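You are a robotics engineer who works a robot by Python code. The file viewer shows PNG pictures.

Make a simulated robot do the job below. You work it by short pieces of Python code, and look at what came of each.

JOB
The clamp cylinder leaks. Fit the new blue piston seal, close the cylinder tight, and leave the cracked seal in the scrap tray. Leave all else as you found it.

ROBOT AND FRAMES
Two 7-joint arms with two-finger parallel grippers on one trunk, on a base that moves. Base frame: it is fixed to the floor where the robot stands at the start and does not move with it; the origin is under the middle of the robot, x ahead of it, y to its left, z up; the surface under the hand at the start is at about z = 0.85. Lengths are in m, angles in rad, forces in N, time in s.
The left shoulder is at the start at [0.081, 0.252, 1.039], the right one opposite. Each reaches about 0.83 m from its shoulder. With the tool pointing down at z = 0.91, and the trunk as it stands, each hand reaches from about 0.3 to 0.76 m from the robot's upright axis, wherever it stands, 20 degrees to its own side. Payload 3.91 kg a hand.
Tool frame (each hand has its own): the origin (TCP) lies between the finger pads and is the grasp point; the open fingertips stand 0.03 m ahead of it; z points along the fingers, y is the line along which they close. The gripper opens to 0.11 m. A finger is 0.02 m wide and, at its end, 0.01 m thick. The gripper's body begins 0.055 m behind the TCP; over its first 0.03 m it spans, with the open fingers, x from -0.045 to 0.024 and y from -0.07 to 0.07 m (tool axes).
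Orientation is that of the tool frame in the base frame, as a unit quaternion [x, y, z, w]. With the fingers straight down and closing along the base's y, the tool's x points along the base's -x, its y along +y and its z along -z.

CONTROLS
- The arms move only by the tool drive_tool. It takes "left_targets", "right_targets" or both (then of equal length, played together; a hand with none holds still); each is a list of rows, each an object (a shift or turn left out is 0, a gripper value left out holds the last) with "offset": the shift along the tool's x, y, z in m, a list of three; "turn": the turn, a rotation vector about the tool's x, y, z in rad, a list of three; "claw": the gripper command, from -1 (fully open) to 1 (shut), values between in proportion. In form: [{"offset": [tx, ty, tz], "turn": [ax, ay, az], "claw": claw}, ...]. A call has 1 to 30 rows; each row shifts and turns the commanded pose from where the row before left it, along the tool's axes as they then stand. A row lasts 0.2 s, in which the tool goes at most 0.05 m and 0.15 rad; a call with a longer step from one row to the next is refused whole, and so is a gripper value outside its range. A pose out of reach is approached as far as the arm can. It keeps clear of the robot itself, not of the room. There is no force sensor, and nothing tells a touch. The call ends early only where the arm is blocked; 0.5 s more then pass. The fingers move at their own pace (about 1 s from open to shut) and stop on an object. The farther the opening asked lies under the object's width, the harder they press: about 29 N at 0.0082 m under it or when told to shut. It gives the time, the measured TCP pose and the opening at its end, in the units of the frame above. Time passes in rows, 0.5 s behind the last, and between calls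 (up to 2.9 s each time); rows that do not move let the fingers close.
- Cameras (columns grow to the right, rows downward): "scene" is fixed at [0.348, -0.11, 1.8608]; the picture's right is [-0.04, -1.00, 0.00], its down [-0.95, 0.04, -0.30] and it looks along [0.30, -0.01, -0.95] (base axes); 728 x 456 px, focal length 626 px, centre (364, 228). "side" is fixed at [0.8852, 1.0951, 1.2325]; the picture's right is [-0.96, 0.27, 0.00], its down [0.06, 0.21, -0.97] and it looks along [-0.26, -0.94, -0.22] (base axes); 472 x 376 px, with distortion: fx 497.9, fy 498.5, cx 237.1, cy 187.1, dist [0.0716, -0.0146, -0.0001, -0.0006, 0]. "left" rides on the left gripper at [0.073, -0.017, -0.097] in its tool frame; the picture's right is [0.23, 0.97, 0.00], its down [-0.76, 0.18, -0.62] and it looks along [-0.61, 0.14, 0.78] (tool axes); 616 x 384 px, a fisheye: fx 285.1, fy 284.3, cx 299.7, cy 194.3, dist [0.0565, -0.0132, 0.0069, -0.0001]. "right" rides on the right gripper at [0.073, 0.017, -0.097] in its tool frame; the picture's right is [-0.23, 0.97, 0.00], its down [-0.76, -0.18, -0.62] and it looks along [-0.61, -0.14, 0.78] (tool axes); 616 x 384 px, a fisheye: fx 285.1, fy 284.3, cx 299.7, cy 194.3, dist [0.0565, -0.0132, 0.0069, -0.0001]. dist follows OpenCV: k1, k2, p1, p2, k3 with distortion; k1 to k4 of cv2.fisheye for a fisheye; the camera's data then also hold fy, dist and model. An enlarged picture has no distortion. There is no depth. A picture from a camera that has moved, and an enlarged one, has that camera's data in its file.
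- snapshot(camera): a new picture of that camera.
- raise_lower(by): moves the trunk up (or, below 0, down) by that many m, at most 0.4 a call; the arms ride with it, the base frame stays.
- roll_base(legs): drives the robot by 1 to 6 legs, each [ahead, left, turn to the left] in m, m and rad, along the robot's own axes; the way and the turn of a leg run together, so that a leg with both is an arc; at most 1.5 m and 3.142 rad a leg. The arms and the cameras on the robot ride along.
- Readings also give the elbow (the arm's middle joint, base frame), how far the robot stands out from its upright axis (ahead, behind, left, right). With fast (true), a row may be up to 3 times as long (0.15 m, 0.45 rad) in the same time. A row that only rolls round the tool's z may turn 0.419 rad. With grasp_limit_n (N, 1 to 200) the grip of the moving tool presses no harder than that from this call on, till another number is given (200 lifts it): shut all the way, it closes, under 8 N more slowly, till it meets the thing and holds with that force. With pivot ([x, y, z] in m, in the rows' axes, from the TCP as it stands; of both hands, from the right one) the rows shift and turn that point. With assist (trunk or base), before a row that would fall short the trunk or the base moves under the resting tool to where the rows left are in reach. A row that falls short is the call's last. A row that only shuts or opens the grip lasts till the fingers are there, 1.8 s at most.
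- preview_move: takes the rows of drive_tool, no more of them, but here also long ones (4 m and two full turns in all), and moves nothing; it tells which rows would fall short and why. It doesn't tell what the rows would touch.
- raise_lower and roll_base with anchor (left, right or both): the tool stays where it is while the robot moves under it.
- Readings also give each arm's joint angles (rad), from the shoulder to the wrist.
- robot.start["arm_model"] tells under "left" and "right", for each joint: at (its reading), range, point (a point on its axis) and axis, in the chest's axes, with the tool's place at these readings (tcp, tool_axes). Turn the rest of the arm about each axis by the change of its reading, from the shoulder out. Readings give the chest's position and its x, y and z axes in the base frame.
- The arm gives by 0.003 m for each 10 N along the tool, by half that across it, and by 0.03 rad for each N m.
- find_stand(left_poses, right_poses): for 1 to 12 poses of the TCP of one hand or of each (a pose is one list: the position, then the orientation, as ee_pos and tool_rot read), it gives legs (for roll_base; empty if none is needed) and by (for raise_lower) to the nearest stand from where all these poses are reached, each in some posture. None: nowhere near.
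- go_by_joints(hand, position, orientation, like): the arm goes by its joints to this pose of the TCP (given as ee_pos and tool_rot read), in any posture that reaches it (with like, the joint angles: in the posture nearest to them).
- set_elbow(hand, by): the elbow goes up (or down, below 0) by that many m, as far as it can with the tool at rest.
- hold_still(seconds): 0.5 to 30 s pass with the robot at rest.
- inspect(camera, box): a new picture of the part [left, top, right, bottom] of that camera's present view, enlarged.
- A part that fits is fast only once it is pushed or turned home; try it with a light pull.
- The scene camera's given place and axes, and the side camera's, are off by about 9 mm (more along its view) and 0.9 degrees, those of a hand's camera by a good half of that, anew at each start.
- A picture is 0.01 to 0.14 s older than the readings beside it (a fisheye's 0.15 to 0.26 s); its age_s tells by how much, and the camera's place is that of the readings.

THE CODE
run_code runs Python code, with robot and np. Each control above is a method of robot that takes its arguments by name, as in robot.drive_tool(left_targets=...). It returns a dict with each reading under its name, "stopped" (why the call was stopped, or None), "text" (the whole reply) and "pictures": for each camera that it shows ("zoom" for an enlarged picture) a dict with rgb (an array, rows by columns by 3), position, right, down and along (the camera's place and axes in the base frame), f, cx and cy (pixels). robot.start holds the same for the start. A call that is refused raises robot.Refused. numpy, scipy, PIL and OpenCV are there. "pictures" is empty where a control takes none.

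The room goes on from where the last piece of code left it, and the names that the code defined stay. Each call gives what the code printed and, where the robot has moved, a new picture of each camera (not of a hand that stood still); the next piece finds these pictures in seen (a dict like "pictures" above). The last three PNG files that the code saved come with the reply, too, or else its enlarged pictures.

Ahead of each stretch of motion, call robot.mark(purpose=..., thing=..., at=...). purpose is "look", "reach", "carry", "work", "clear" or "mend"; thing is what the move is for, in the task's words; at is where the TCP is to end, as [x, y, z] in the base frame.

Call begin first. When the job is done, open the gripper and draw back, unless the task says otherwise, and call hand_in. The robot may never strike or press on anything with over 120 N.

Request:
begin()

```text
The code runs in /workdir/runs/start0.
time_s: 0.0
left_ee_pos: [0.3536, 0.0921, 1.1799]
left_tool_rot: [0.0, 1.0, -0.001, 0.0]
left_opening: 0.1101
left_joint angles: [2.735, 0.422, -1.185, 1.749, -0.871, 2.011, -1.541]
left_elbow: [0.3376, 0.3612, 1.2207]
right_ee_pos: [0.4273, -0.2298, 1.1895]
right_tool_rot: [0.0, 1.0, 0.0, 0.0]
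right_opening: 0.11
right_joint angles: [2.96, 0.719, -1.606, 1.613, 2.238, -2.011, 1.038]
right_elbow: [0.2686, -0.4494, 1.231]
trunk travel left (down, up): [-0.3, 0.214]
robot x, y, heading: [0.0012, 0.0025, 0.0]
stands out: [0.477, 0.316, 0.434, 0.517]
chest position: [0.0638, 0.0002, 1.0496]
chest axes: [[0.8328, 0.0, -0.5536], [0.0, 1.0, 0.0], [0.5536, 0.0, 0.8328]]
at 0 s; pictures: scene, right, left, side
```

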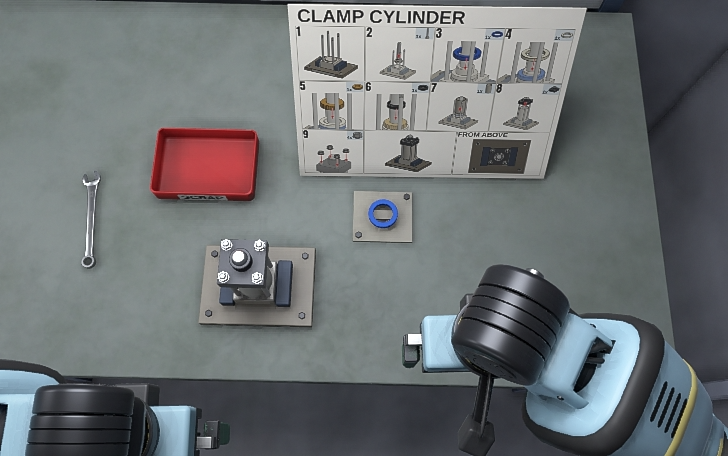

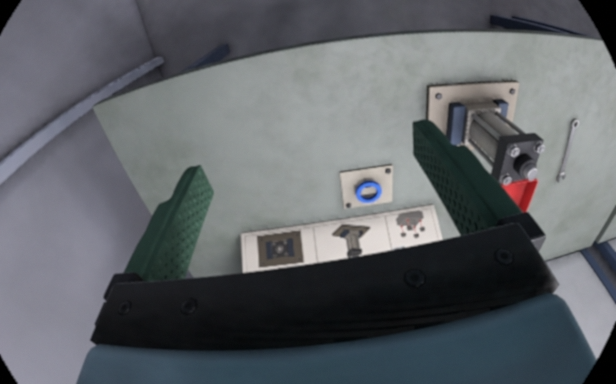

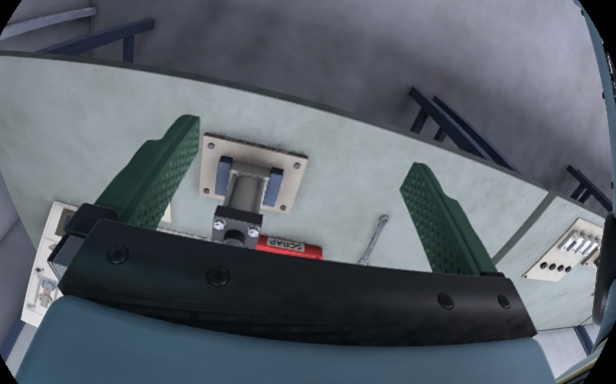

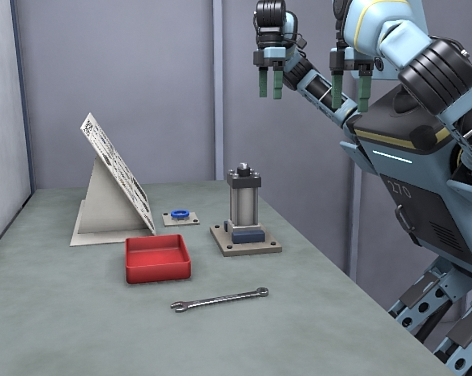

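```python
from PIL import Image
def sv(r,name):
    p=r['pictures']['zoom']; Image.fromarray(p['rgb']).save(name); return p
print(robot.start.keys())
r=robot.inspect(camera='scene',box=[285,0,440,95]); z1=sv(r,'a.png'); print(z1['rgb'].shape, {k:v for k,v in z1.items() if k!='rgb'})
r=robot.inspect(camera='scene',box=[425,0,590,95]); sv(r,'b.png')
r=robot.inspect(camera='scene',box=[290,78,440,180]); sv(r,'c.png')
print(r['text'])
```

```text
dict_keys(['stopped', 'text', 'time_s', 'left_ee_pos', 'left_tool_rot', 'left_opening', 'left_joint angles', 'left_elbow', 'right_ee_pos', 'right_tool_rot', 'right_opening', 'right_joint angles', 'right_elbow', 'trunk travel left (down, up)', 'robot x, y, heading', 'stands out', 'chest position', 'chest axes', 'pictures', 'arm_model'])
(456, 728, 3) {'position': array([ 0.348 , -0.11  ,  1.8608]), 'right': array([-0.039 , -0.9992,  0.    ]), 'down': array([-0.9521,  0.0372, -0.3034]), 'along': array([ 0.3032, -0.0118, -0.9529]), 'f': 2942.2, 'cx': 371.0, 'cy': 1070.9, 'age_s': 0.089}
4.47 times; it has an f, cx and cy of its own
at 0 s; pictures: a.png, b.png, c.png
```

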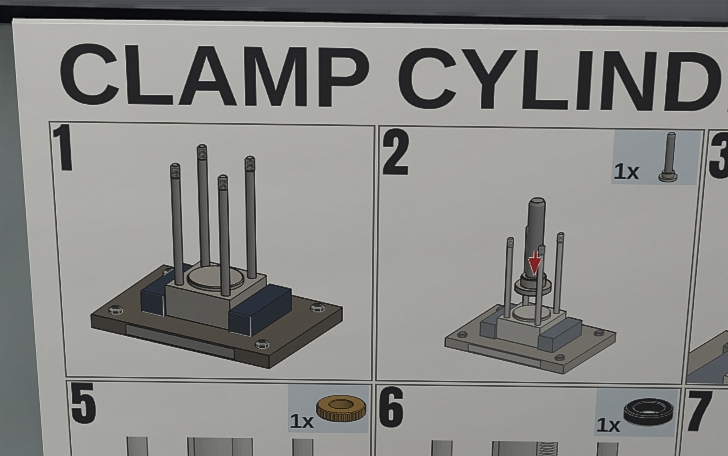

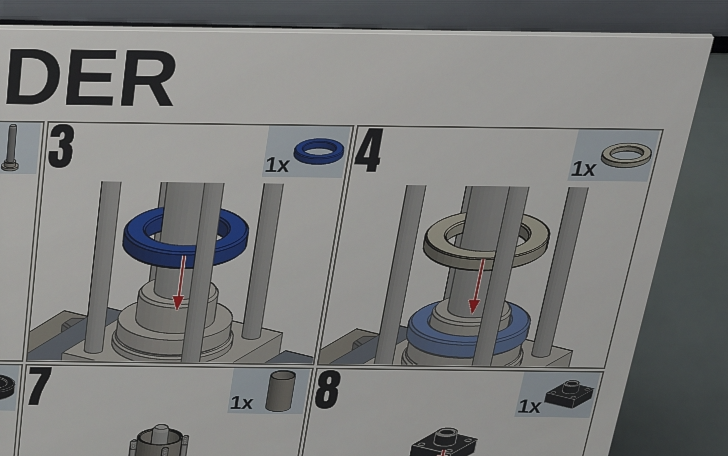

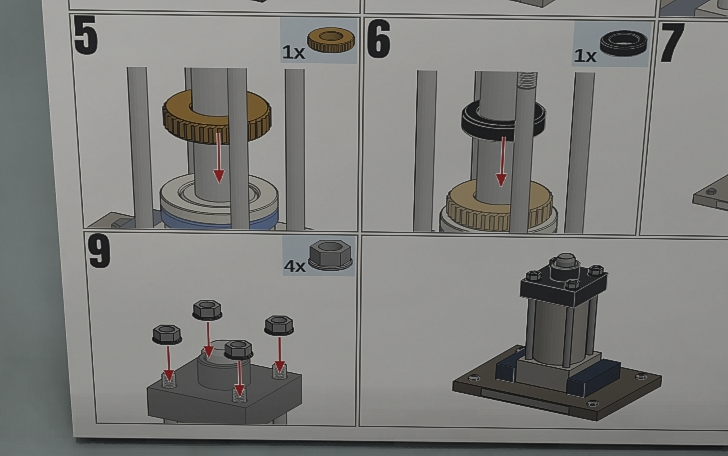

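```python
r=robot.inspect(camera='scene',box=[425,78,570,180]); sv(r,'a.png')
r=robot.inspect(camera='scene',box=[190,230,330,330]); sv(r,'b.png')
r=robot.inspect(camera='side',box=[195,150,300,265]); sv(r,'c.png')
```

```text
at 0 s; pictures: a.png, b.png, c.png
```

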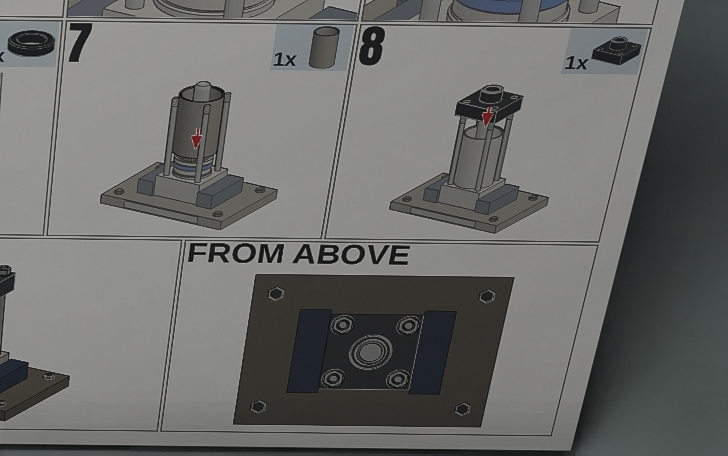

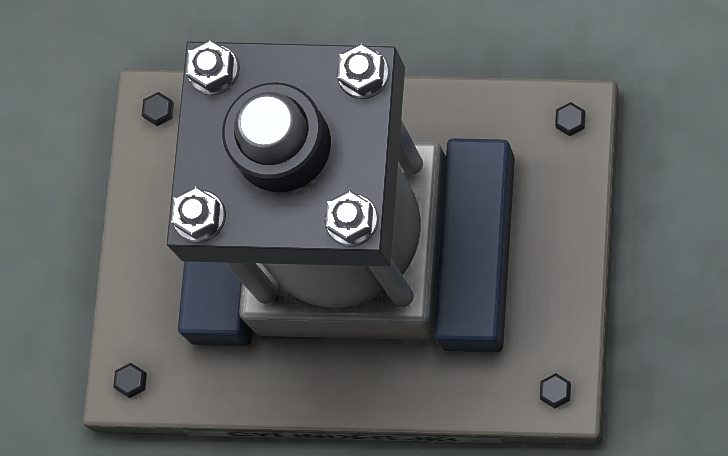

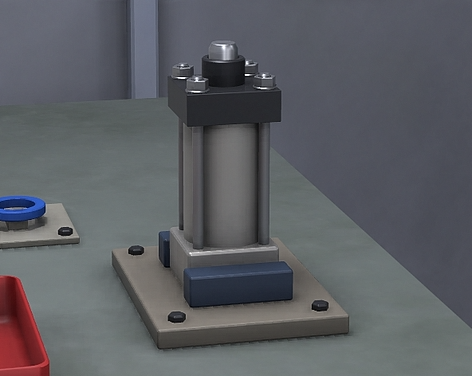

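```python
r=robot.inspect(camera='scene',box=[20,160,180,275]); sv(r,'a.png')
r=robot.inspect(camera='scene',box=[330,180,440,250]); sv(r,'b.png')
r=robot.inspect(camera='side',box=[150,190,220,245]); sv(r,'c.png')
import json
print(robot.start['arm_model'])
for c,p in robot.start['pictures'].items(): print(c,{k:v for k,v in p.items() if k!='rgb'})
```

```text
{'left': {'at': [2.73458, 0.42167, -1.18438, 1.74934, -0.87057, 2.00992, -1.54147], 'range': [[-1.15192, 2.96706], [-0.40143, 2.56563], [-2.56563, 2.56563], [0.03491, 2.51327], [-2.86234, 2.86234], [-2.00713, 2.00713], [-3.00197, 3.00197]], 'point': [[0.02, 0.182, 0.0], [0.02, 0.252, 0.0], [0.0561, 0.2929, 0.0837], [0.1343, 0.3628, 0.2938], [0.1187, 0.2815, 0.3546], [0.0649, 0.0926, 0.4258], [0.0954, 0.0925, 0.38]], 'axis': [[0.0, -1.0, 0.0], [-0.9183, 0.0, 0.3958], [-0.3612, -0.4092, -0.8379], [0.9116, -0.3439, -0.225], [0.2571, 0.9044, -0.3406], [0.8327, -0.0285, 0.5531], [-0.5533, 0.0009, 0.833]], 'slides': [False, False, False, False, False, False, False], 'tcp': [0.1701, 0.0924, 0.2675], 'tool_axes': [[-0.833, -0.0008, -0.5533], [-0.0002, 1.0, -0.0012], [0.5533, -0.0009, -0.833]]}, 'right': {'at': [2.96008, 0.71838, -1.605, 1.61268, 2.23699, -2.0101, 1.0376], 'range': [[-1.15192, 2.96706], [-0.40143, 2.56563], [-2.56563, 2.56563], [0.03491, 2.51327], [-2.86234, 2.86234], [-2.00713, 2.00713], [-3.00197, 3.00197]], 'point': [[0.02, -0.182, 0.0], [0.02, -0.252, 0.0], [0.0336, -0.3177, 0.0739], [0.0698, -0.4485, 0.2657], [0.0885, -0.3907, 0.3485], [0.1191, -0.2279, 0.4758], [0.1496, -0.2278, 0.4301]], 'axis': [[0.0, -1.0, 0.0], [0.9836, 0.0, -0.1806], [0.136, -0.6582, 0.7405], [-0.9789, 0.0257, 0.2026], [0.1466, 0.7793, 0.6093], [0.7168, -0.5082, 0.4775], [0.5547, 0.0005, -0.8321]], 'slides': [False, False, False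, False, False, False, False], 'tcp': [0.2245, -0.2278, 0.3177], 'tool_axes': [[-0.8321, 0.0, -0.5547], [-0.0003, 1.0, 0.0004], [0.5547, 0.0005, -0.8321]]}}
scene {'position': array([ 0.348 , -0.11  ,  1.8608]), 'right': array([-0.039 , -0.9992,  0.    ]), 'down': array([-0.9521,  0.0372, -0.3034]), 'along': array([ 0.3032, -0.0118, -0.9529]), 'f': 626.4, 'cx': 364.0, 'cy': 228.0, 'age_s': 0.089}
right {'position': array([ 0.3542, -0.2114,  1.2877]), 'right': array([0.2265, 0.9741, 0.0017]), 'down': array([ 0.7613, -0.1781,  0.6235]), 'along': array([ 0.6075, -0.14  , -0.7818]), 'f': 285.1, 'cx': 299.7, 'cy': 194.3, 'fy': 284.3, 'dist': array([ 0.0565, -0.0132,  0.0069, -0.0001]), 'model': 'fisheye', 'age_s': 0.214}
left {'position': array([0.2794, 0.0754, 1.2768]), 'right': array([-2.273e-01,  9.739e-01,  6.000e-04]), 'down': array([0.7625, 0.1776, 0.6223]), 'along': array([ 0.6058,  0.1419, -0.7828]), 'f': 285.1, 'cx': 299.7, 'cy': 194.3, 'fy': 284.3, 'dist': array([ 0.0565, -0.0132,  0.0069, -0.0001]), 'model': 'fisheye', 'age_s': 0.19}
side {'position': array([0.8852, 1.0951, 1.2325]), 'right': array([-0.9634,  0.2679,  0.    ]), 'down': array([ 0.0595,  0.2139, -0.975 ]), 'along': array([-0.2612, -0.9394, -0.222 ]), 'f': 497.9, 'cx': 237.1, 'cy': 187.1, 'fy': 498.5, 'dist': array([ 0.0716, -0.0146, -0.0001, -0.0006,  0.    ]), 'model': 'radial', 'age_s': 0.041}
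at 0 s; pictures: a.png, b.png, c.png
```

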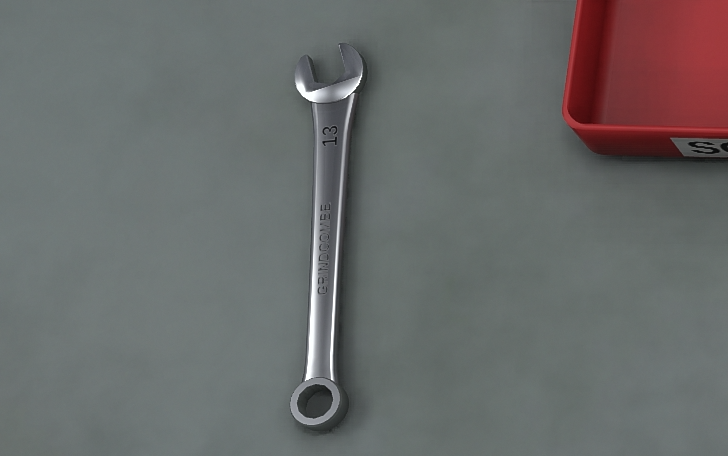

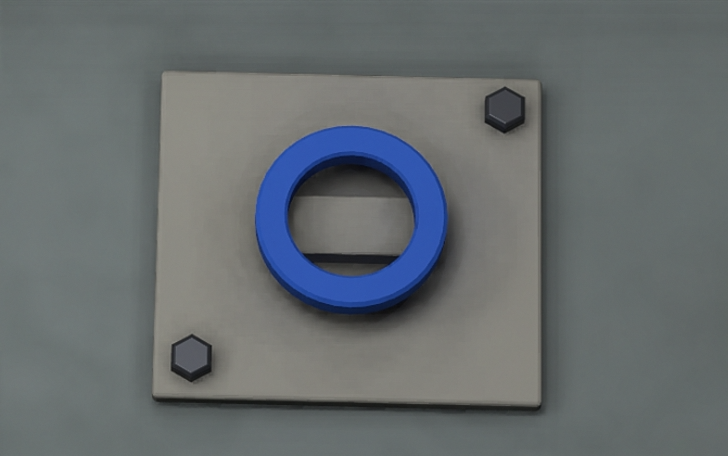

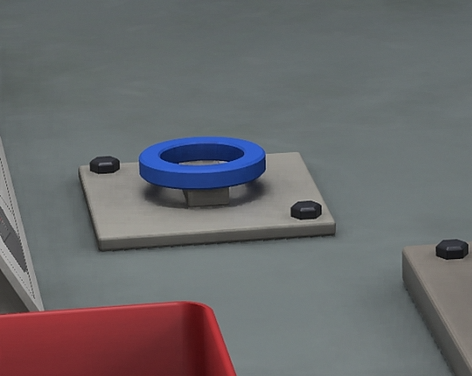

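```python
import cv2
from scipy.spatial.transform import Rotation as Rot
from scipy.optimize import least_squares
np.set_printoptions(precision=4,suppress=True,linewidth=150)
def Rc(p): 
    M=np.array([p['right'],p['down'],p['along']],float).T
    u,s,vt=np.linalg.svd(M); return u@vt
def raycam(p,uv):
    uv=np.atleast_2d(np.array(uv,float))
    K=np.array([[p['f'],0,p['cx']],[0,p.get('fy',p['f']),p['cy']],[0,0,1]])
    m=p.get('model')
    if m=='fisheye': n=cv2.fisheye.undistortPoints(uv[:,None],K,np.array(p['dist'],float))[:,0]
    elif m=='radial': n=cv2.undistortPoints(uv[:,None],K,np.array(p['dist'],float))[:,0]
    else: n=(uv-K[:2,2])/[K[0,0],K[1,1]]
    d=np.c_[n,np.ones(len(n))]; return d/np.linalg.norm(d,axis=1)[:,None]
def ray(p,uv): return raycam(p,uv)@Rc(p).T
def onz(p,uv,z):
    d=ray(p,uv); o=np.array(p['position']); return np.squeeze(o+d*((z-o[2])/d[:,2])[:,None])
def projcam(p,c):
    c=np.atleast_2d(c)
    K=np.array([[p['f'],0,p['cx']],[0,p.get('fy',p['f']),p['cy']],[0,0,1]])
    m=p.get('model')
    if m=='fisheye':
        r=np.hypot(c[:,0],c[:,1])+1e-12; th=np.arctan2(r,c[:,2]); k=p['dist']
        td=th*(1+k[0]*th**2+k[1]*th**4+k[2]*th**6+k[3]*th**8)
        return np.c_[K[0,0]*td*c[:,0]/r+K[0,2],K[1,1]*td*c[:,1]/r+K[1,2]]
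    if m=='radial': return cv2.projectPoints(c[:,None].astype(float),np.zeros(3),np.zeros(3),K,np.array(p['dist'],float))[0][:,0]
    return np.c_[K[0,0]*c[:,0]/c[:,2]+K[0,2],K[1,1]*c[:,1]/c[:,2]+K[1,2]]
def proj(p,X): return projcam(p,(np.atleast_2d(X)-np.array(p['position']))@Rc(p))
def tri(obs):
    A=np.zeros((3,3));b=np.zeros(3)
    for p,uv in obs:
        d=ray(p,uv)[0];M=np.eye(3)-np.outer(d,d);A+=M;b+=M@np.array(p['position'])
    X=np.linalg.solve(A,b)
    return X,[np.linalg.norm(np.cross(X-np.array(p['position']),ray(p,uv)[0])) for p,uv in obs]
def zoom(cam,box,name=None,up=1):
    r=robot.inspect(camera=cam,box=[int(b) for b in box]); p=r['pictures']['zoom']
    if name:
        im=Image.fromarray(p['rgb'])
        if up!=1: im=im.resize((im.width*up,im.height*up),Image.LANCZOS)
        im.save(name)
    return p
Z0={}
Z0['sc_top']=zoom('scene',[195,228,295,300],'a.png',2)
Z0['si_top']=zoom('side',[210,155,280,205],'b.png',2)
Z0['r_top']=zoom('right',[470,105,570,205],'c.png',2)
for k,p in Z0.items(): print(k,{k:v for k,v in p.items() if k!='rgb'},p['rgb'].shape)
```

```text
sc_top {'position': array([ 0.348 , -0.11  ,  1.8608]), 'right': array([-0.039 , -0.9992,  0.    ]), 'down': array([-0.9521,  0.0372, -0.3034]), 'along': array([ 0.3032, -0.0118, -0.9529]), 'f': 3967.4, 'cx': 1117.7, 'cy': 0.0, 'age_s': 0.089} (456, 728, 3)
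si_top {'position': array([0.8852, 1.0951, 1.2325]), 'right': array([-0.9634,  0.2679,  0.    ]), 'down': array([ 0.0595,  0.2139, -0.975 ]), 'along': array([-0.2612, -0.9394, -0.222 ]), 'f': 3359.3, 'cx': 182.6, 'cy': 235.7, 'age_s': 0.041} (376, 472, 3)
r_top {'position': array([ 0.3542, -0.2114,  1.2877]), 'right': array([0.2265, 0.9741, 0.0017]), 'down': array([ 0.7613, -0.1781,  0.6235]), 'along': array([ 0.6075, -0.14  , -0.7818]), 'f': 910.1, 'cx': -605.2, 'cy': 486.9, 'age_s': 0.214} (616, 616, 3)
at 0 s; pictures: a.png, b.png, c.png
```

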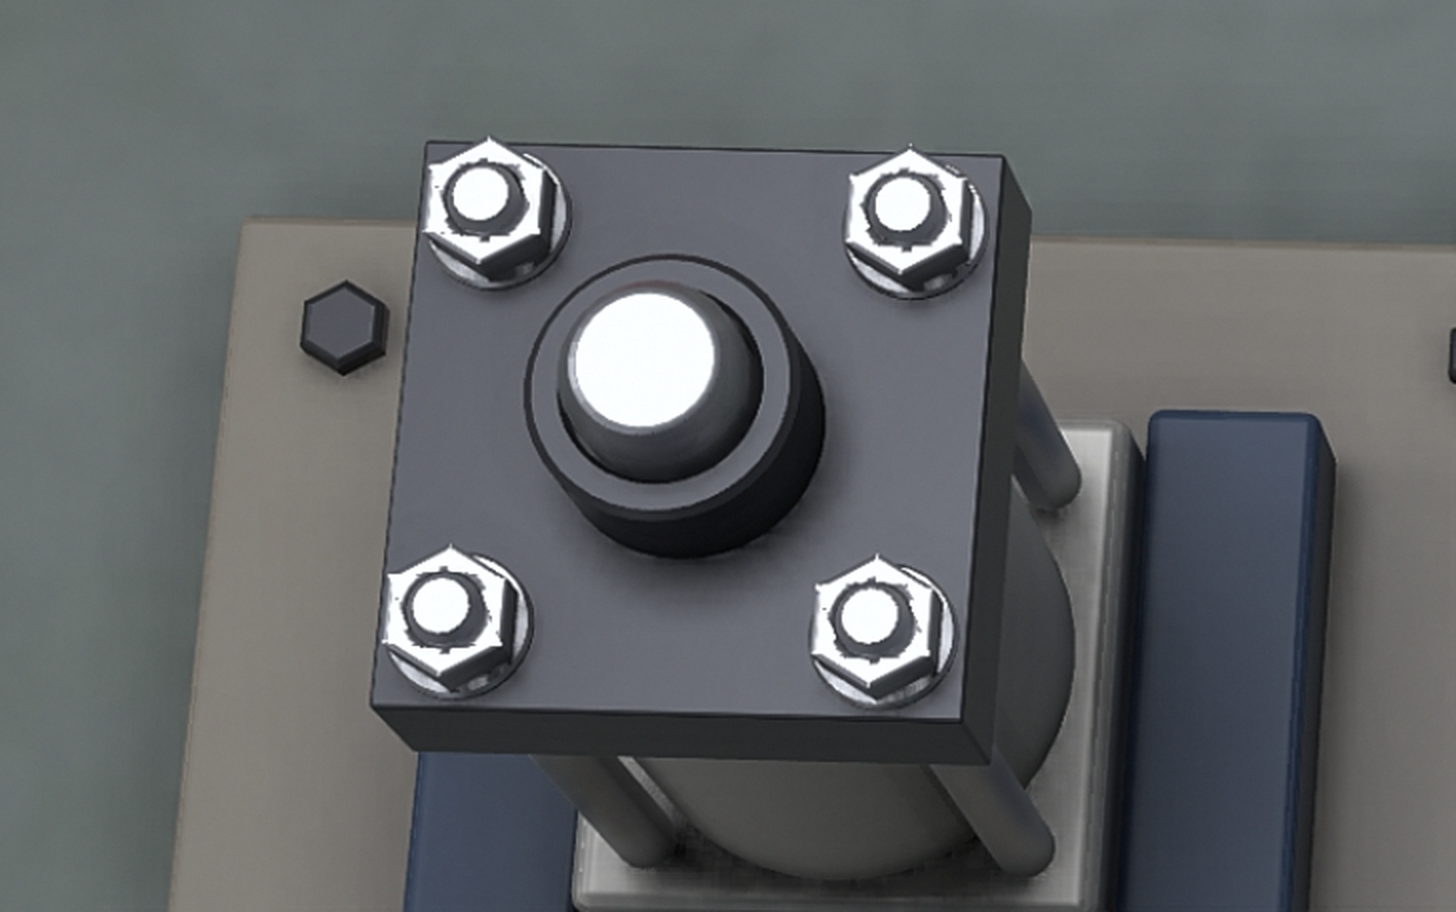

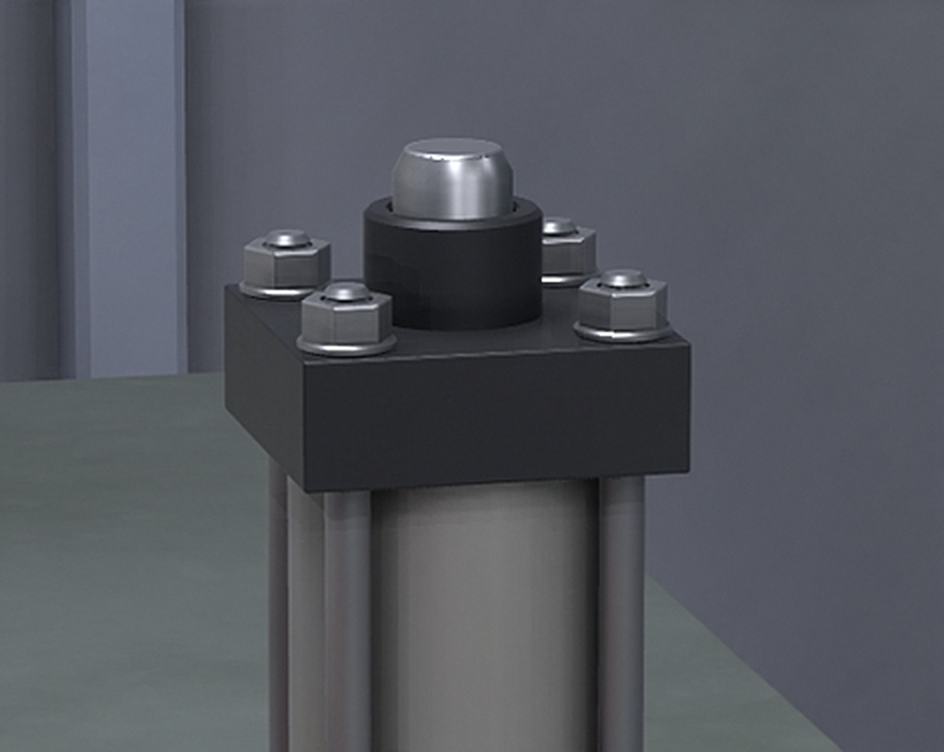

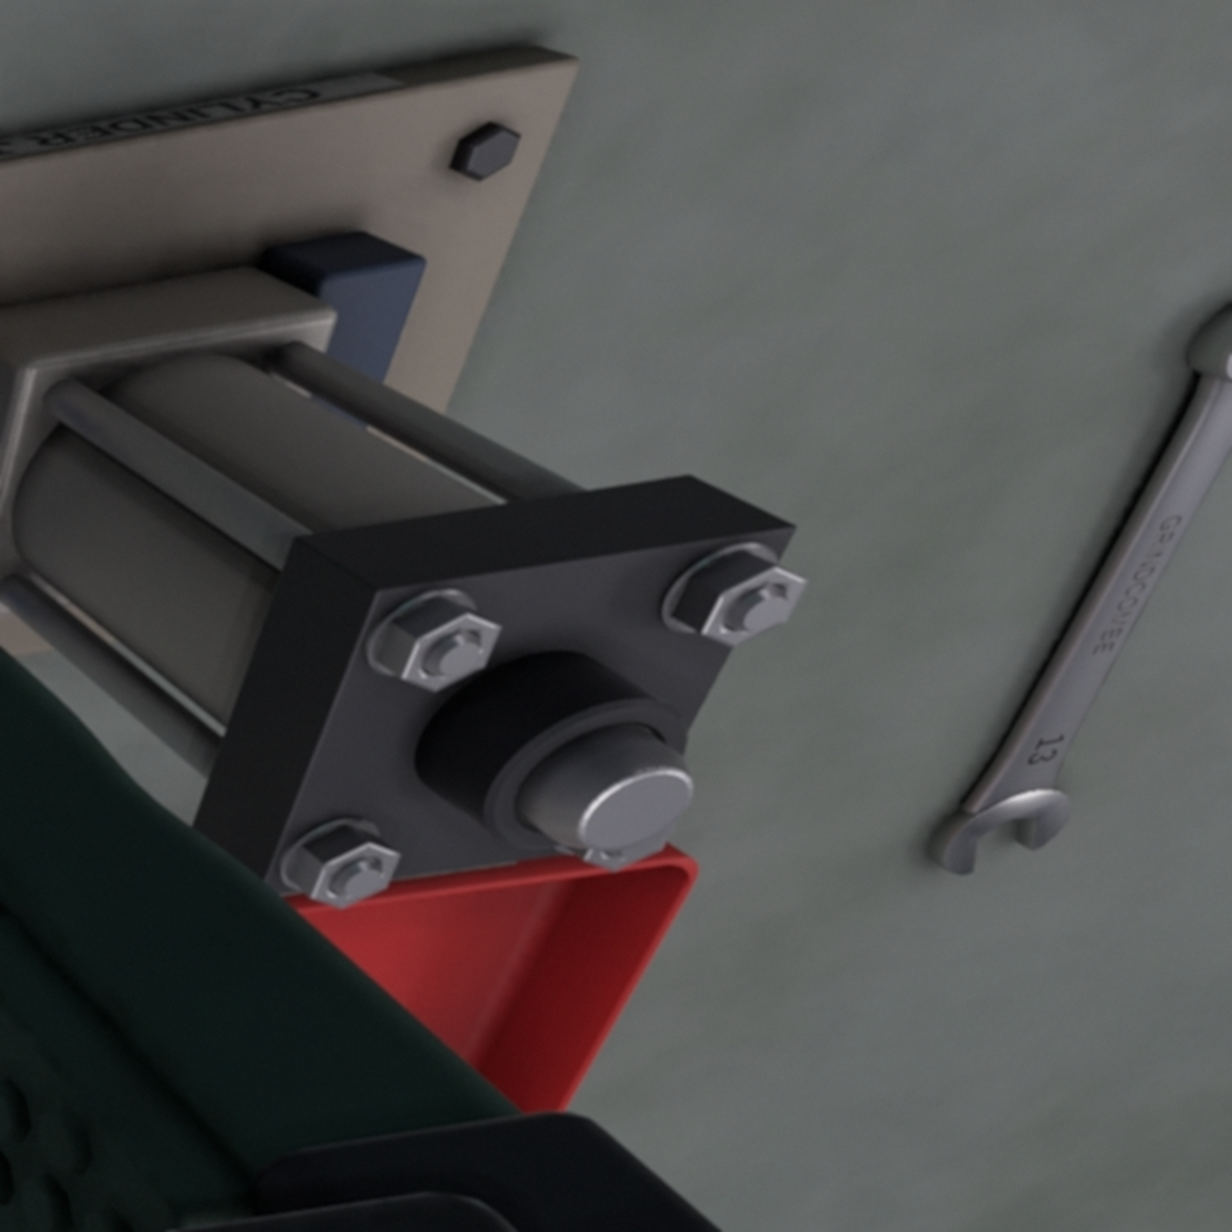

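```python
Z0['l_cyl']=zoom('left',[190,120,320,250],'a.png',2)
Z0['r_jig']=zoom('right',[415,70,555,200],'b.png',2)
Z0['si_jig']=zoom('side',[200,205,290,265],'c.png',3)
```

```text
at 0 s; pictures: a.png, b.png, c.png
```

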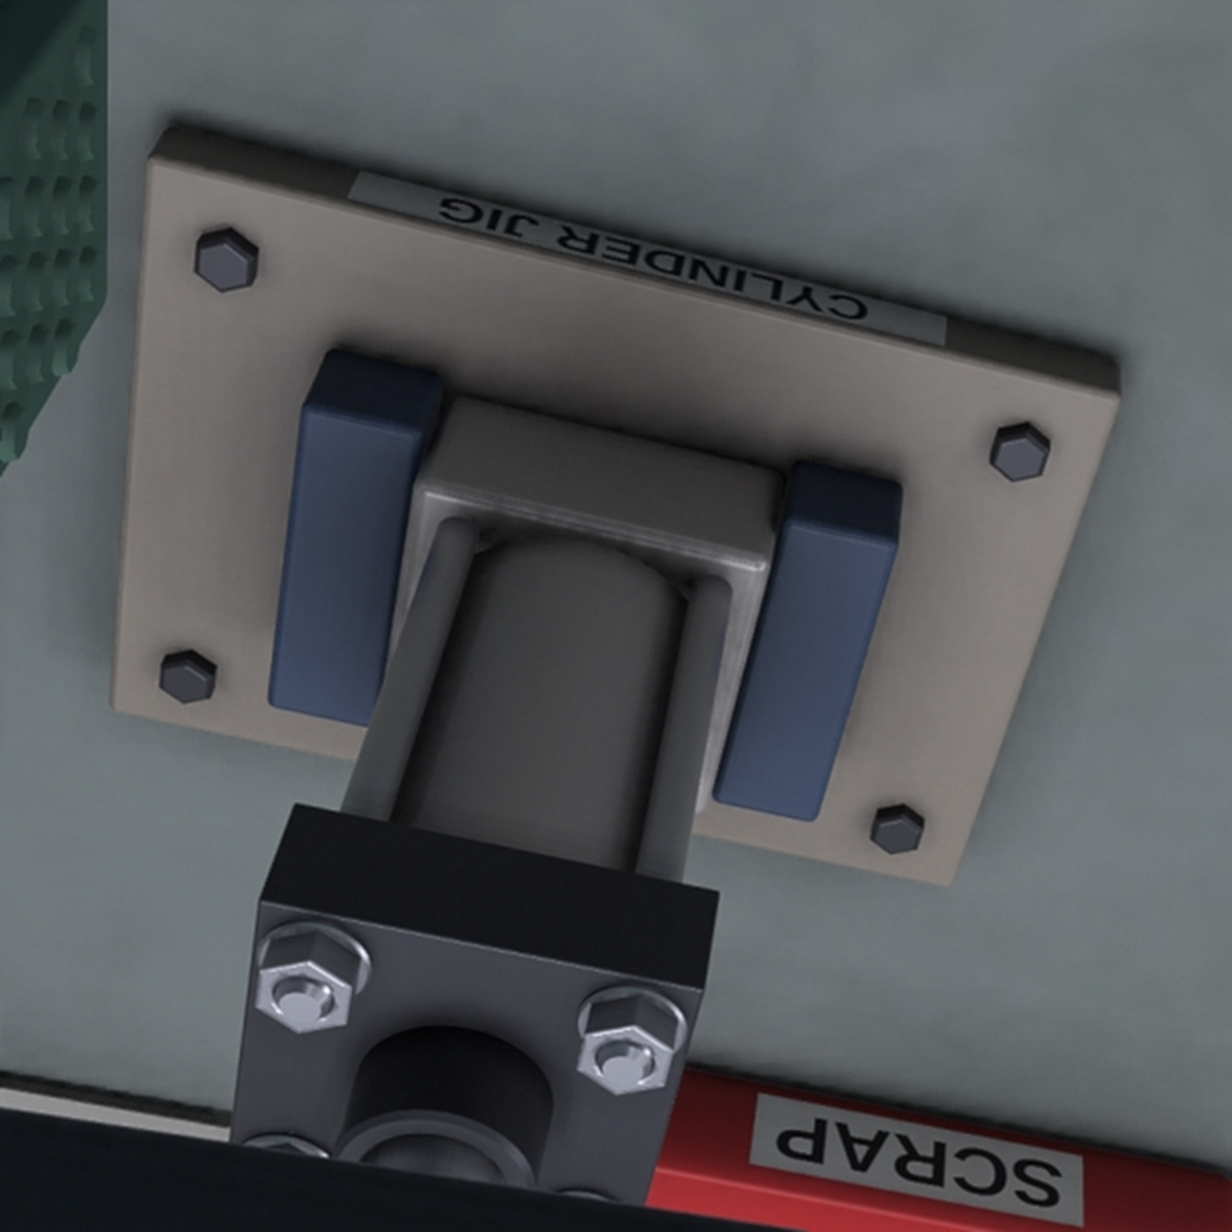

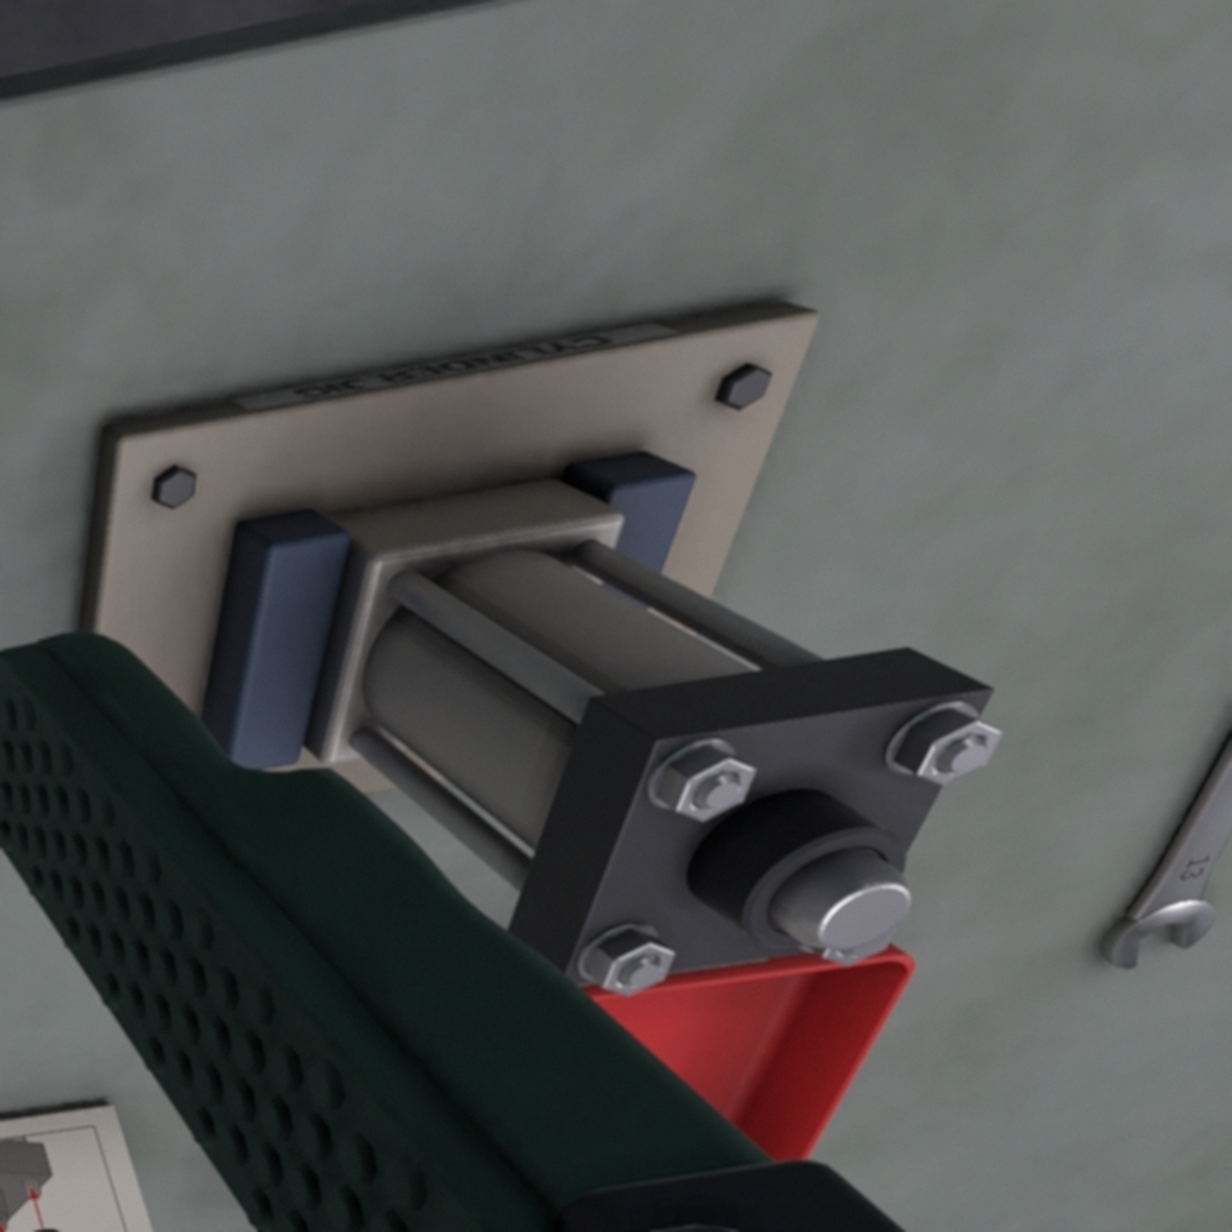

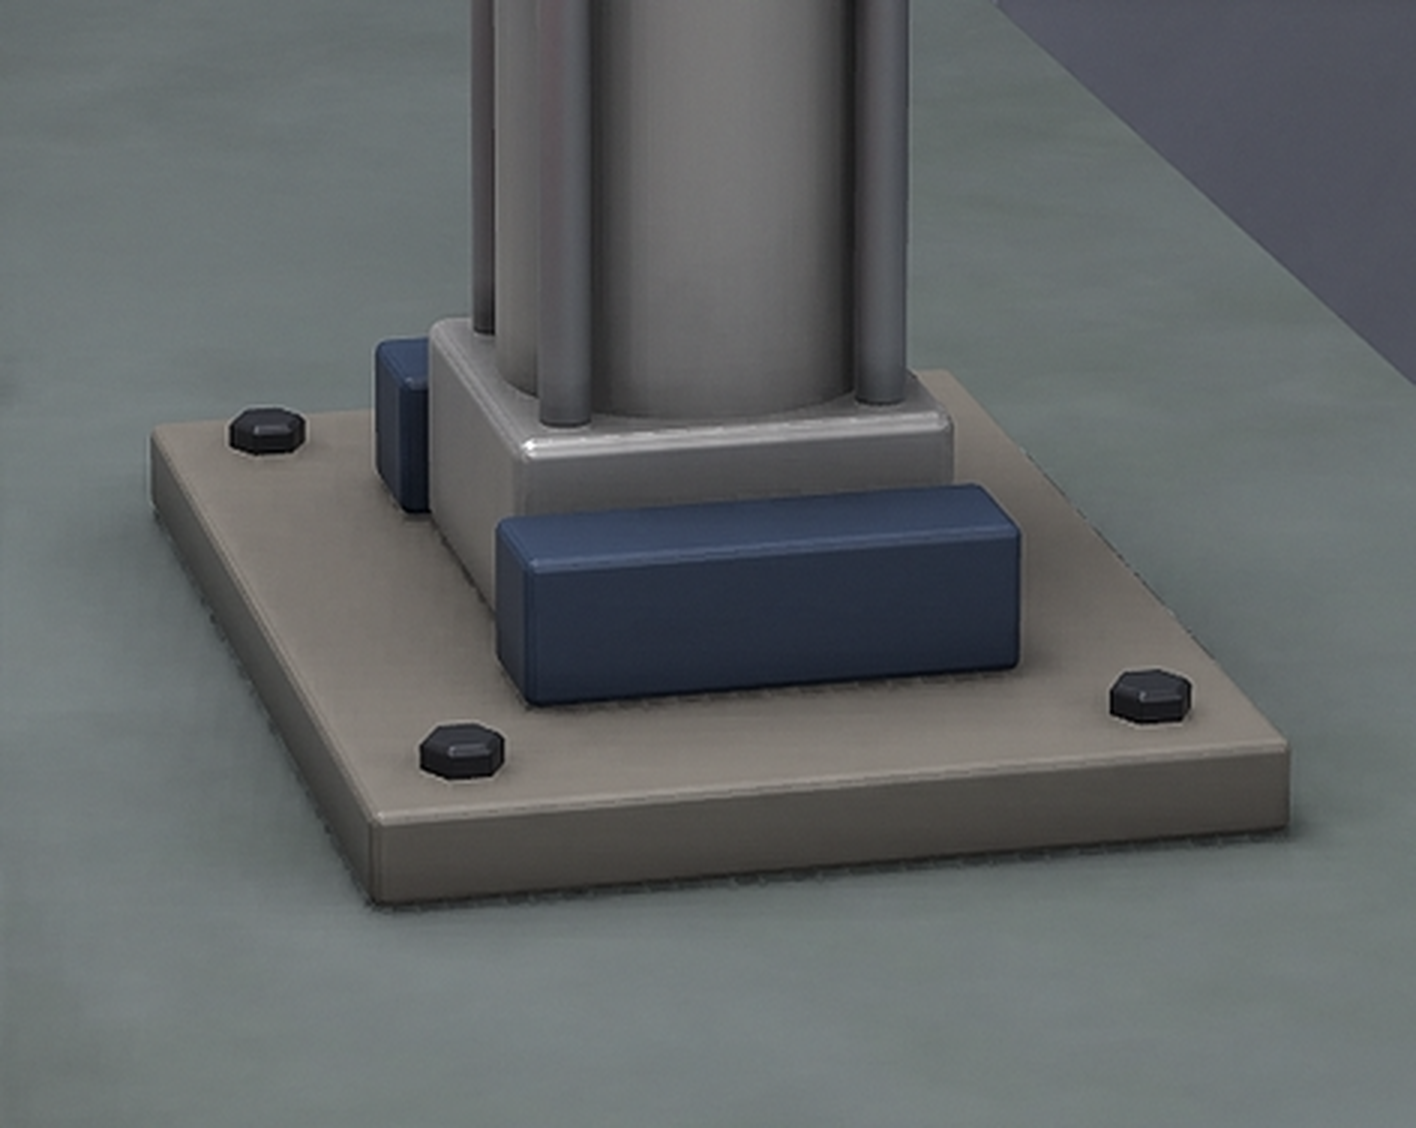

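```python
Z0['sc_jig']=zoom('scene',[190,230,330,330],'a.png',2)
Z0['si_rf']=zoom('side',[240,50,305,105],'b.png',2)
Z0['si_lf']=zoom('side',[318,60,388,118],'c.png',2)
```

```text
at 0 s; pictures: a.png, b.png, c.png
```

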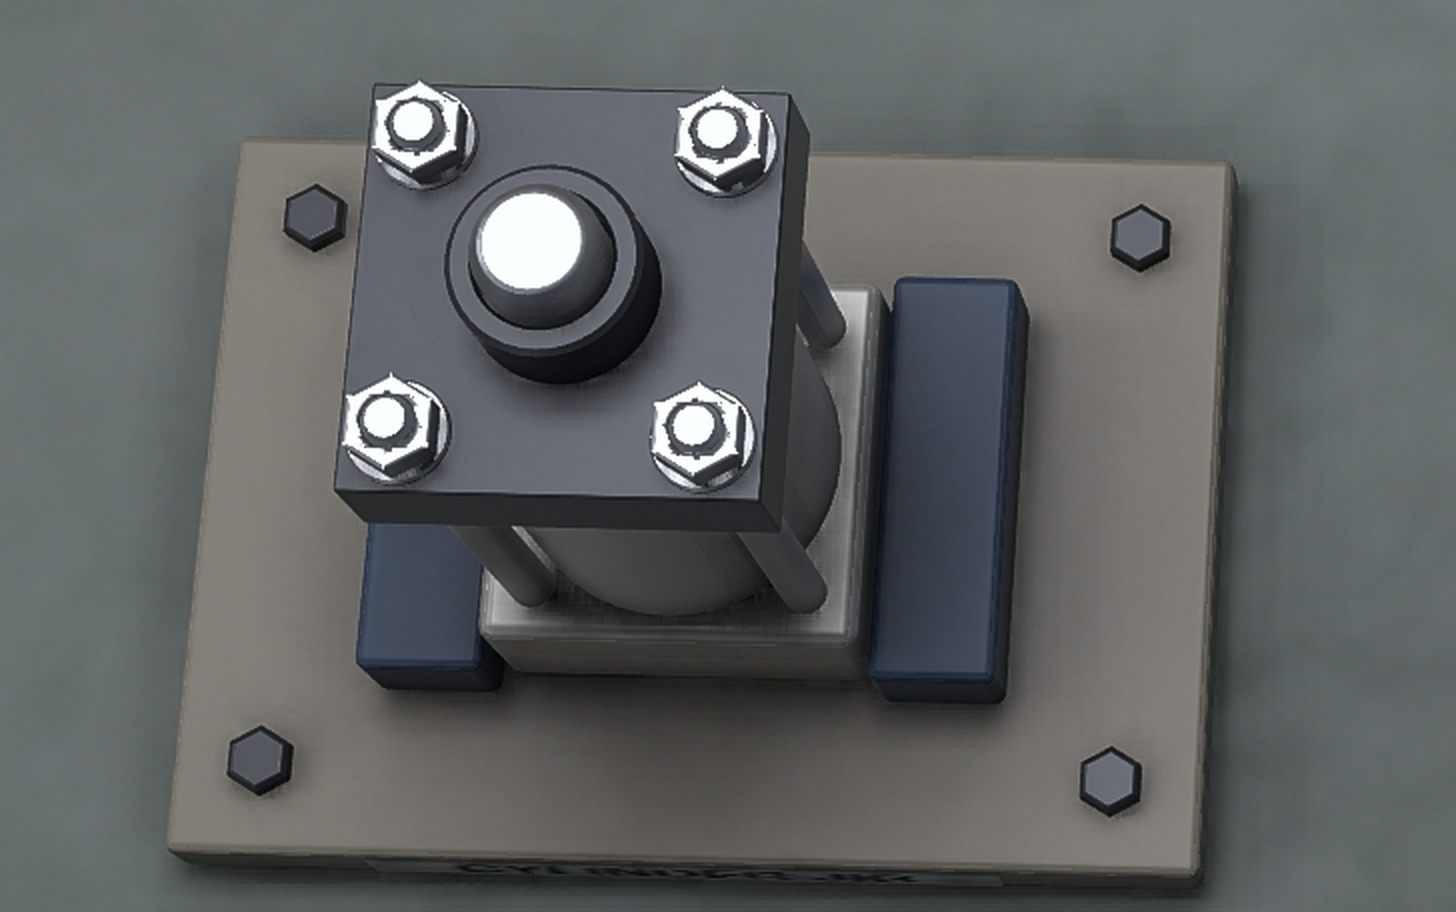

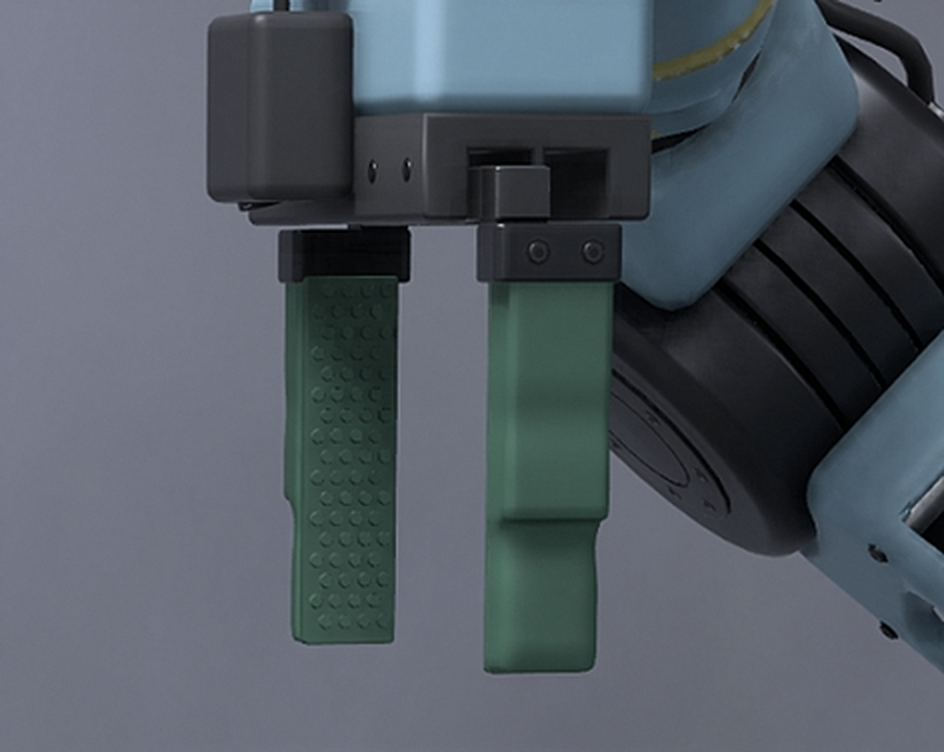

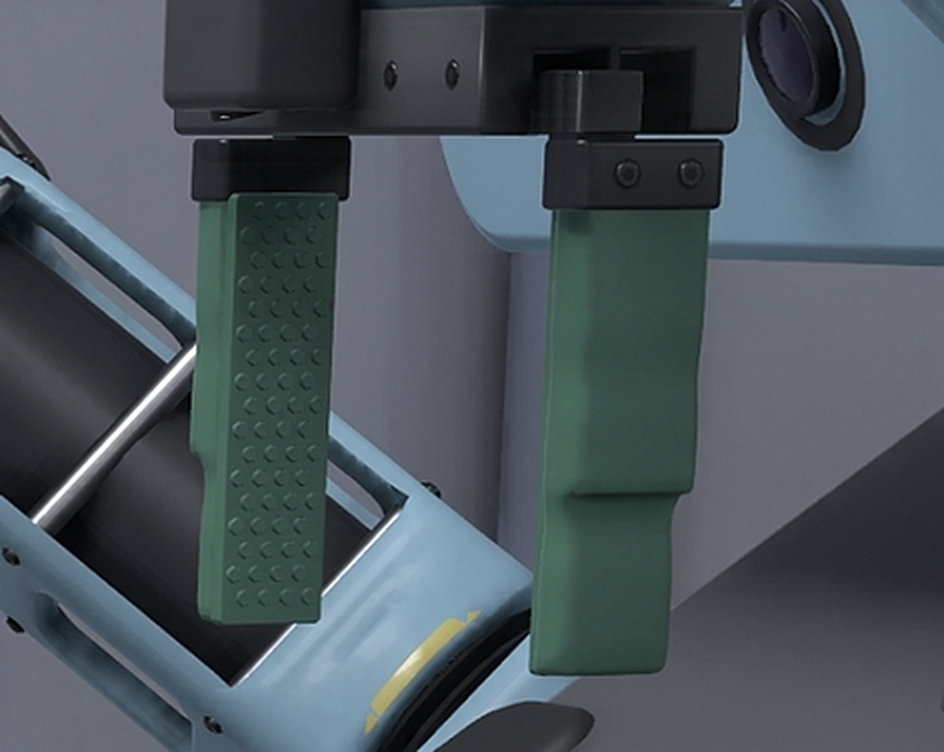

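```python
Z0['r_f']=zoom('right',[80,80,560,340],'a.png',2)
Z0['l_f']=zoom('left',[60,80,540,340],'b.png',2)
Z0['r_seal']=zoom('right',[330,150,405,225],'c.png',2)
for k in ['r_f','l_f']: print({k:v for k,v in Z0[k].items() if k!='rgb'})
```

```text
{'position': array([ 0.3542, -0.2114,  1.2877]), 'right': array([0.2265, 0.9741, 0.0017]), 'down': array([ 0.7613, -0.1781,  0.6235]), 'along': array([ 0.6075, -0.14  , -0.7818]), 'f': 259.0, 'cx': 266.1, 'cy': 283.3, 'age_s': 0.214}
{'position': array([0.2794, 0.0754, 1.2768]), 'right': array([-0.2273,  0.9739,  0.0006]), 'down': array([0.7625, 0.1776, 0.6223]), 'along': array([ 0.6058,  0.1419, -0.7828]), 'f': 261.5, 'cx': 307.2, 'cy': 284.6, 'age_s': 0.19}
at 0 s; pictures: a.png, b.png, c.png
```

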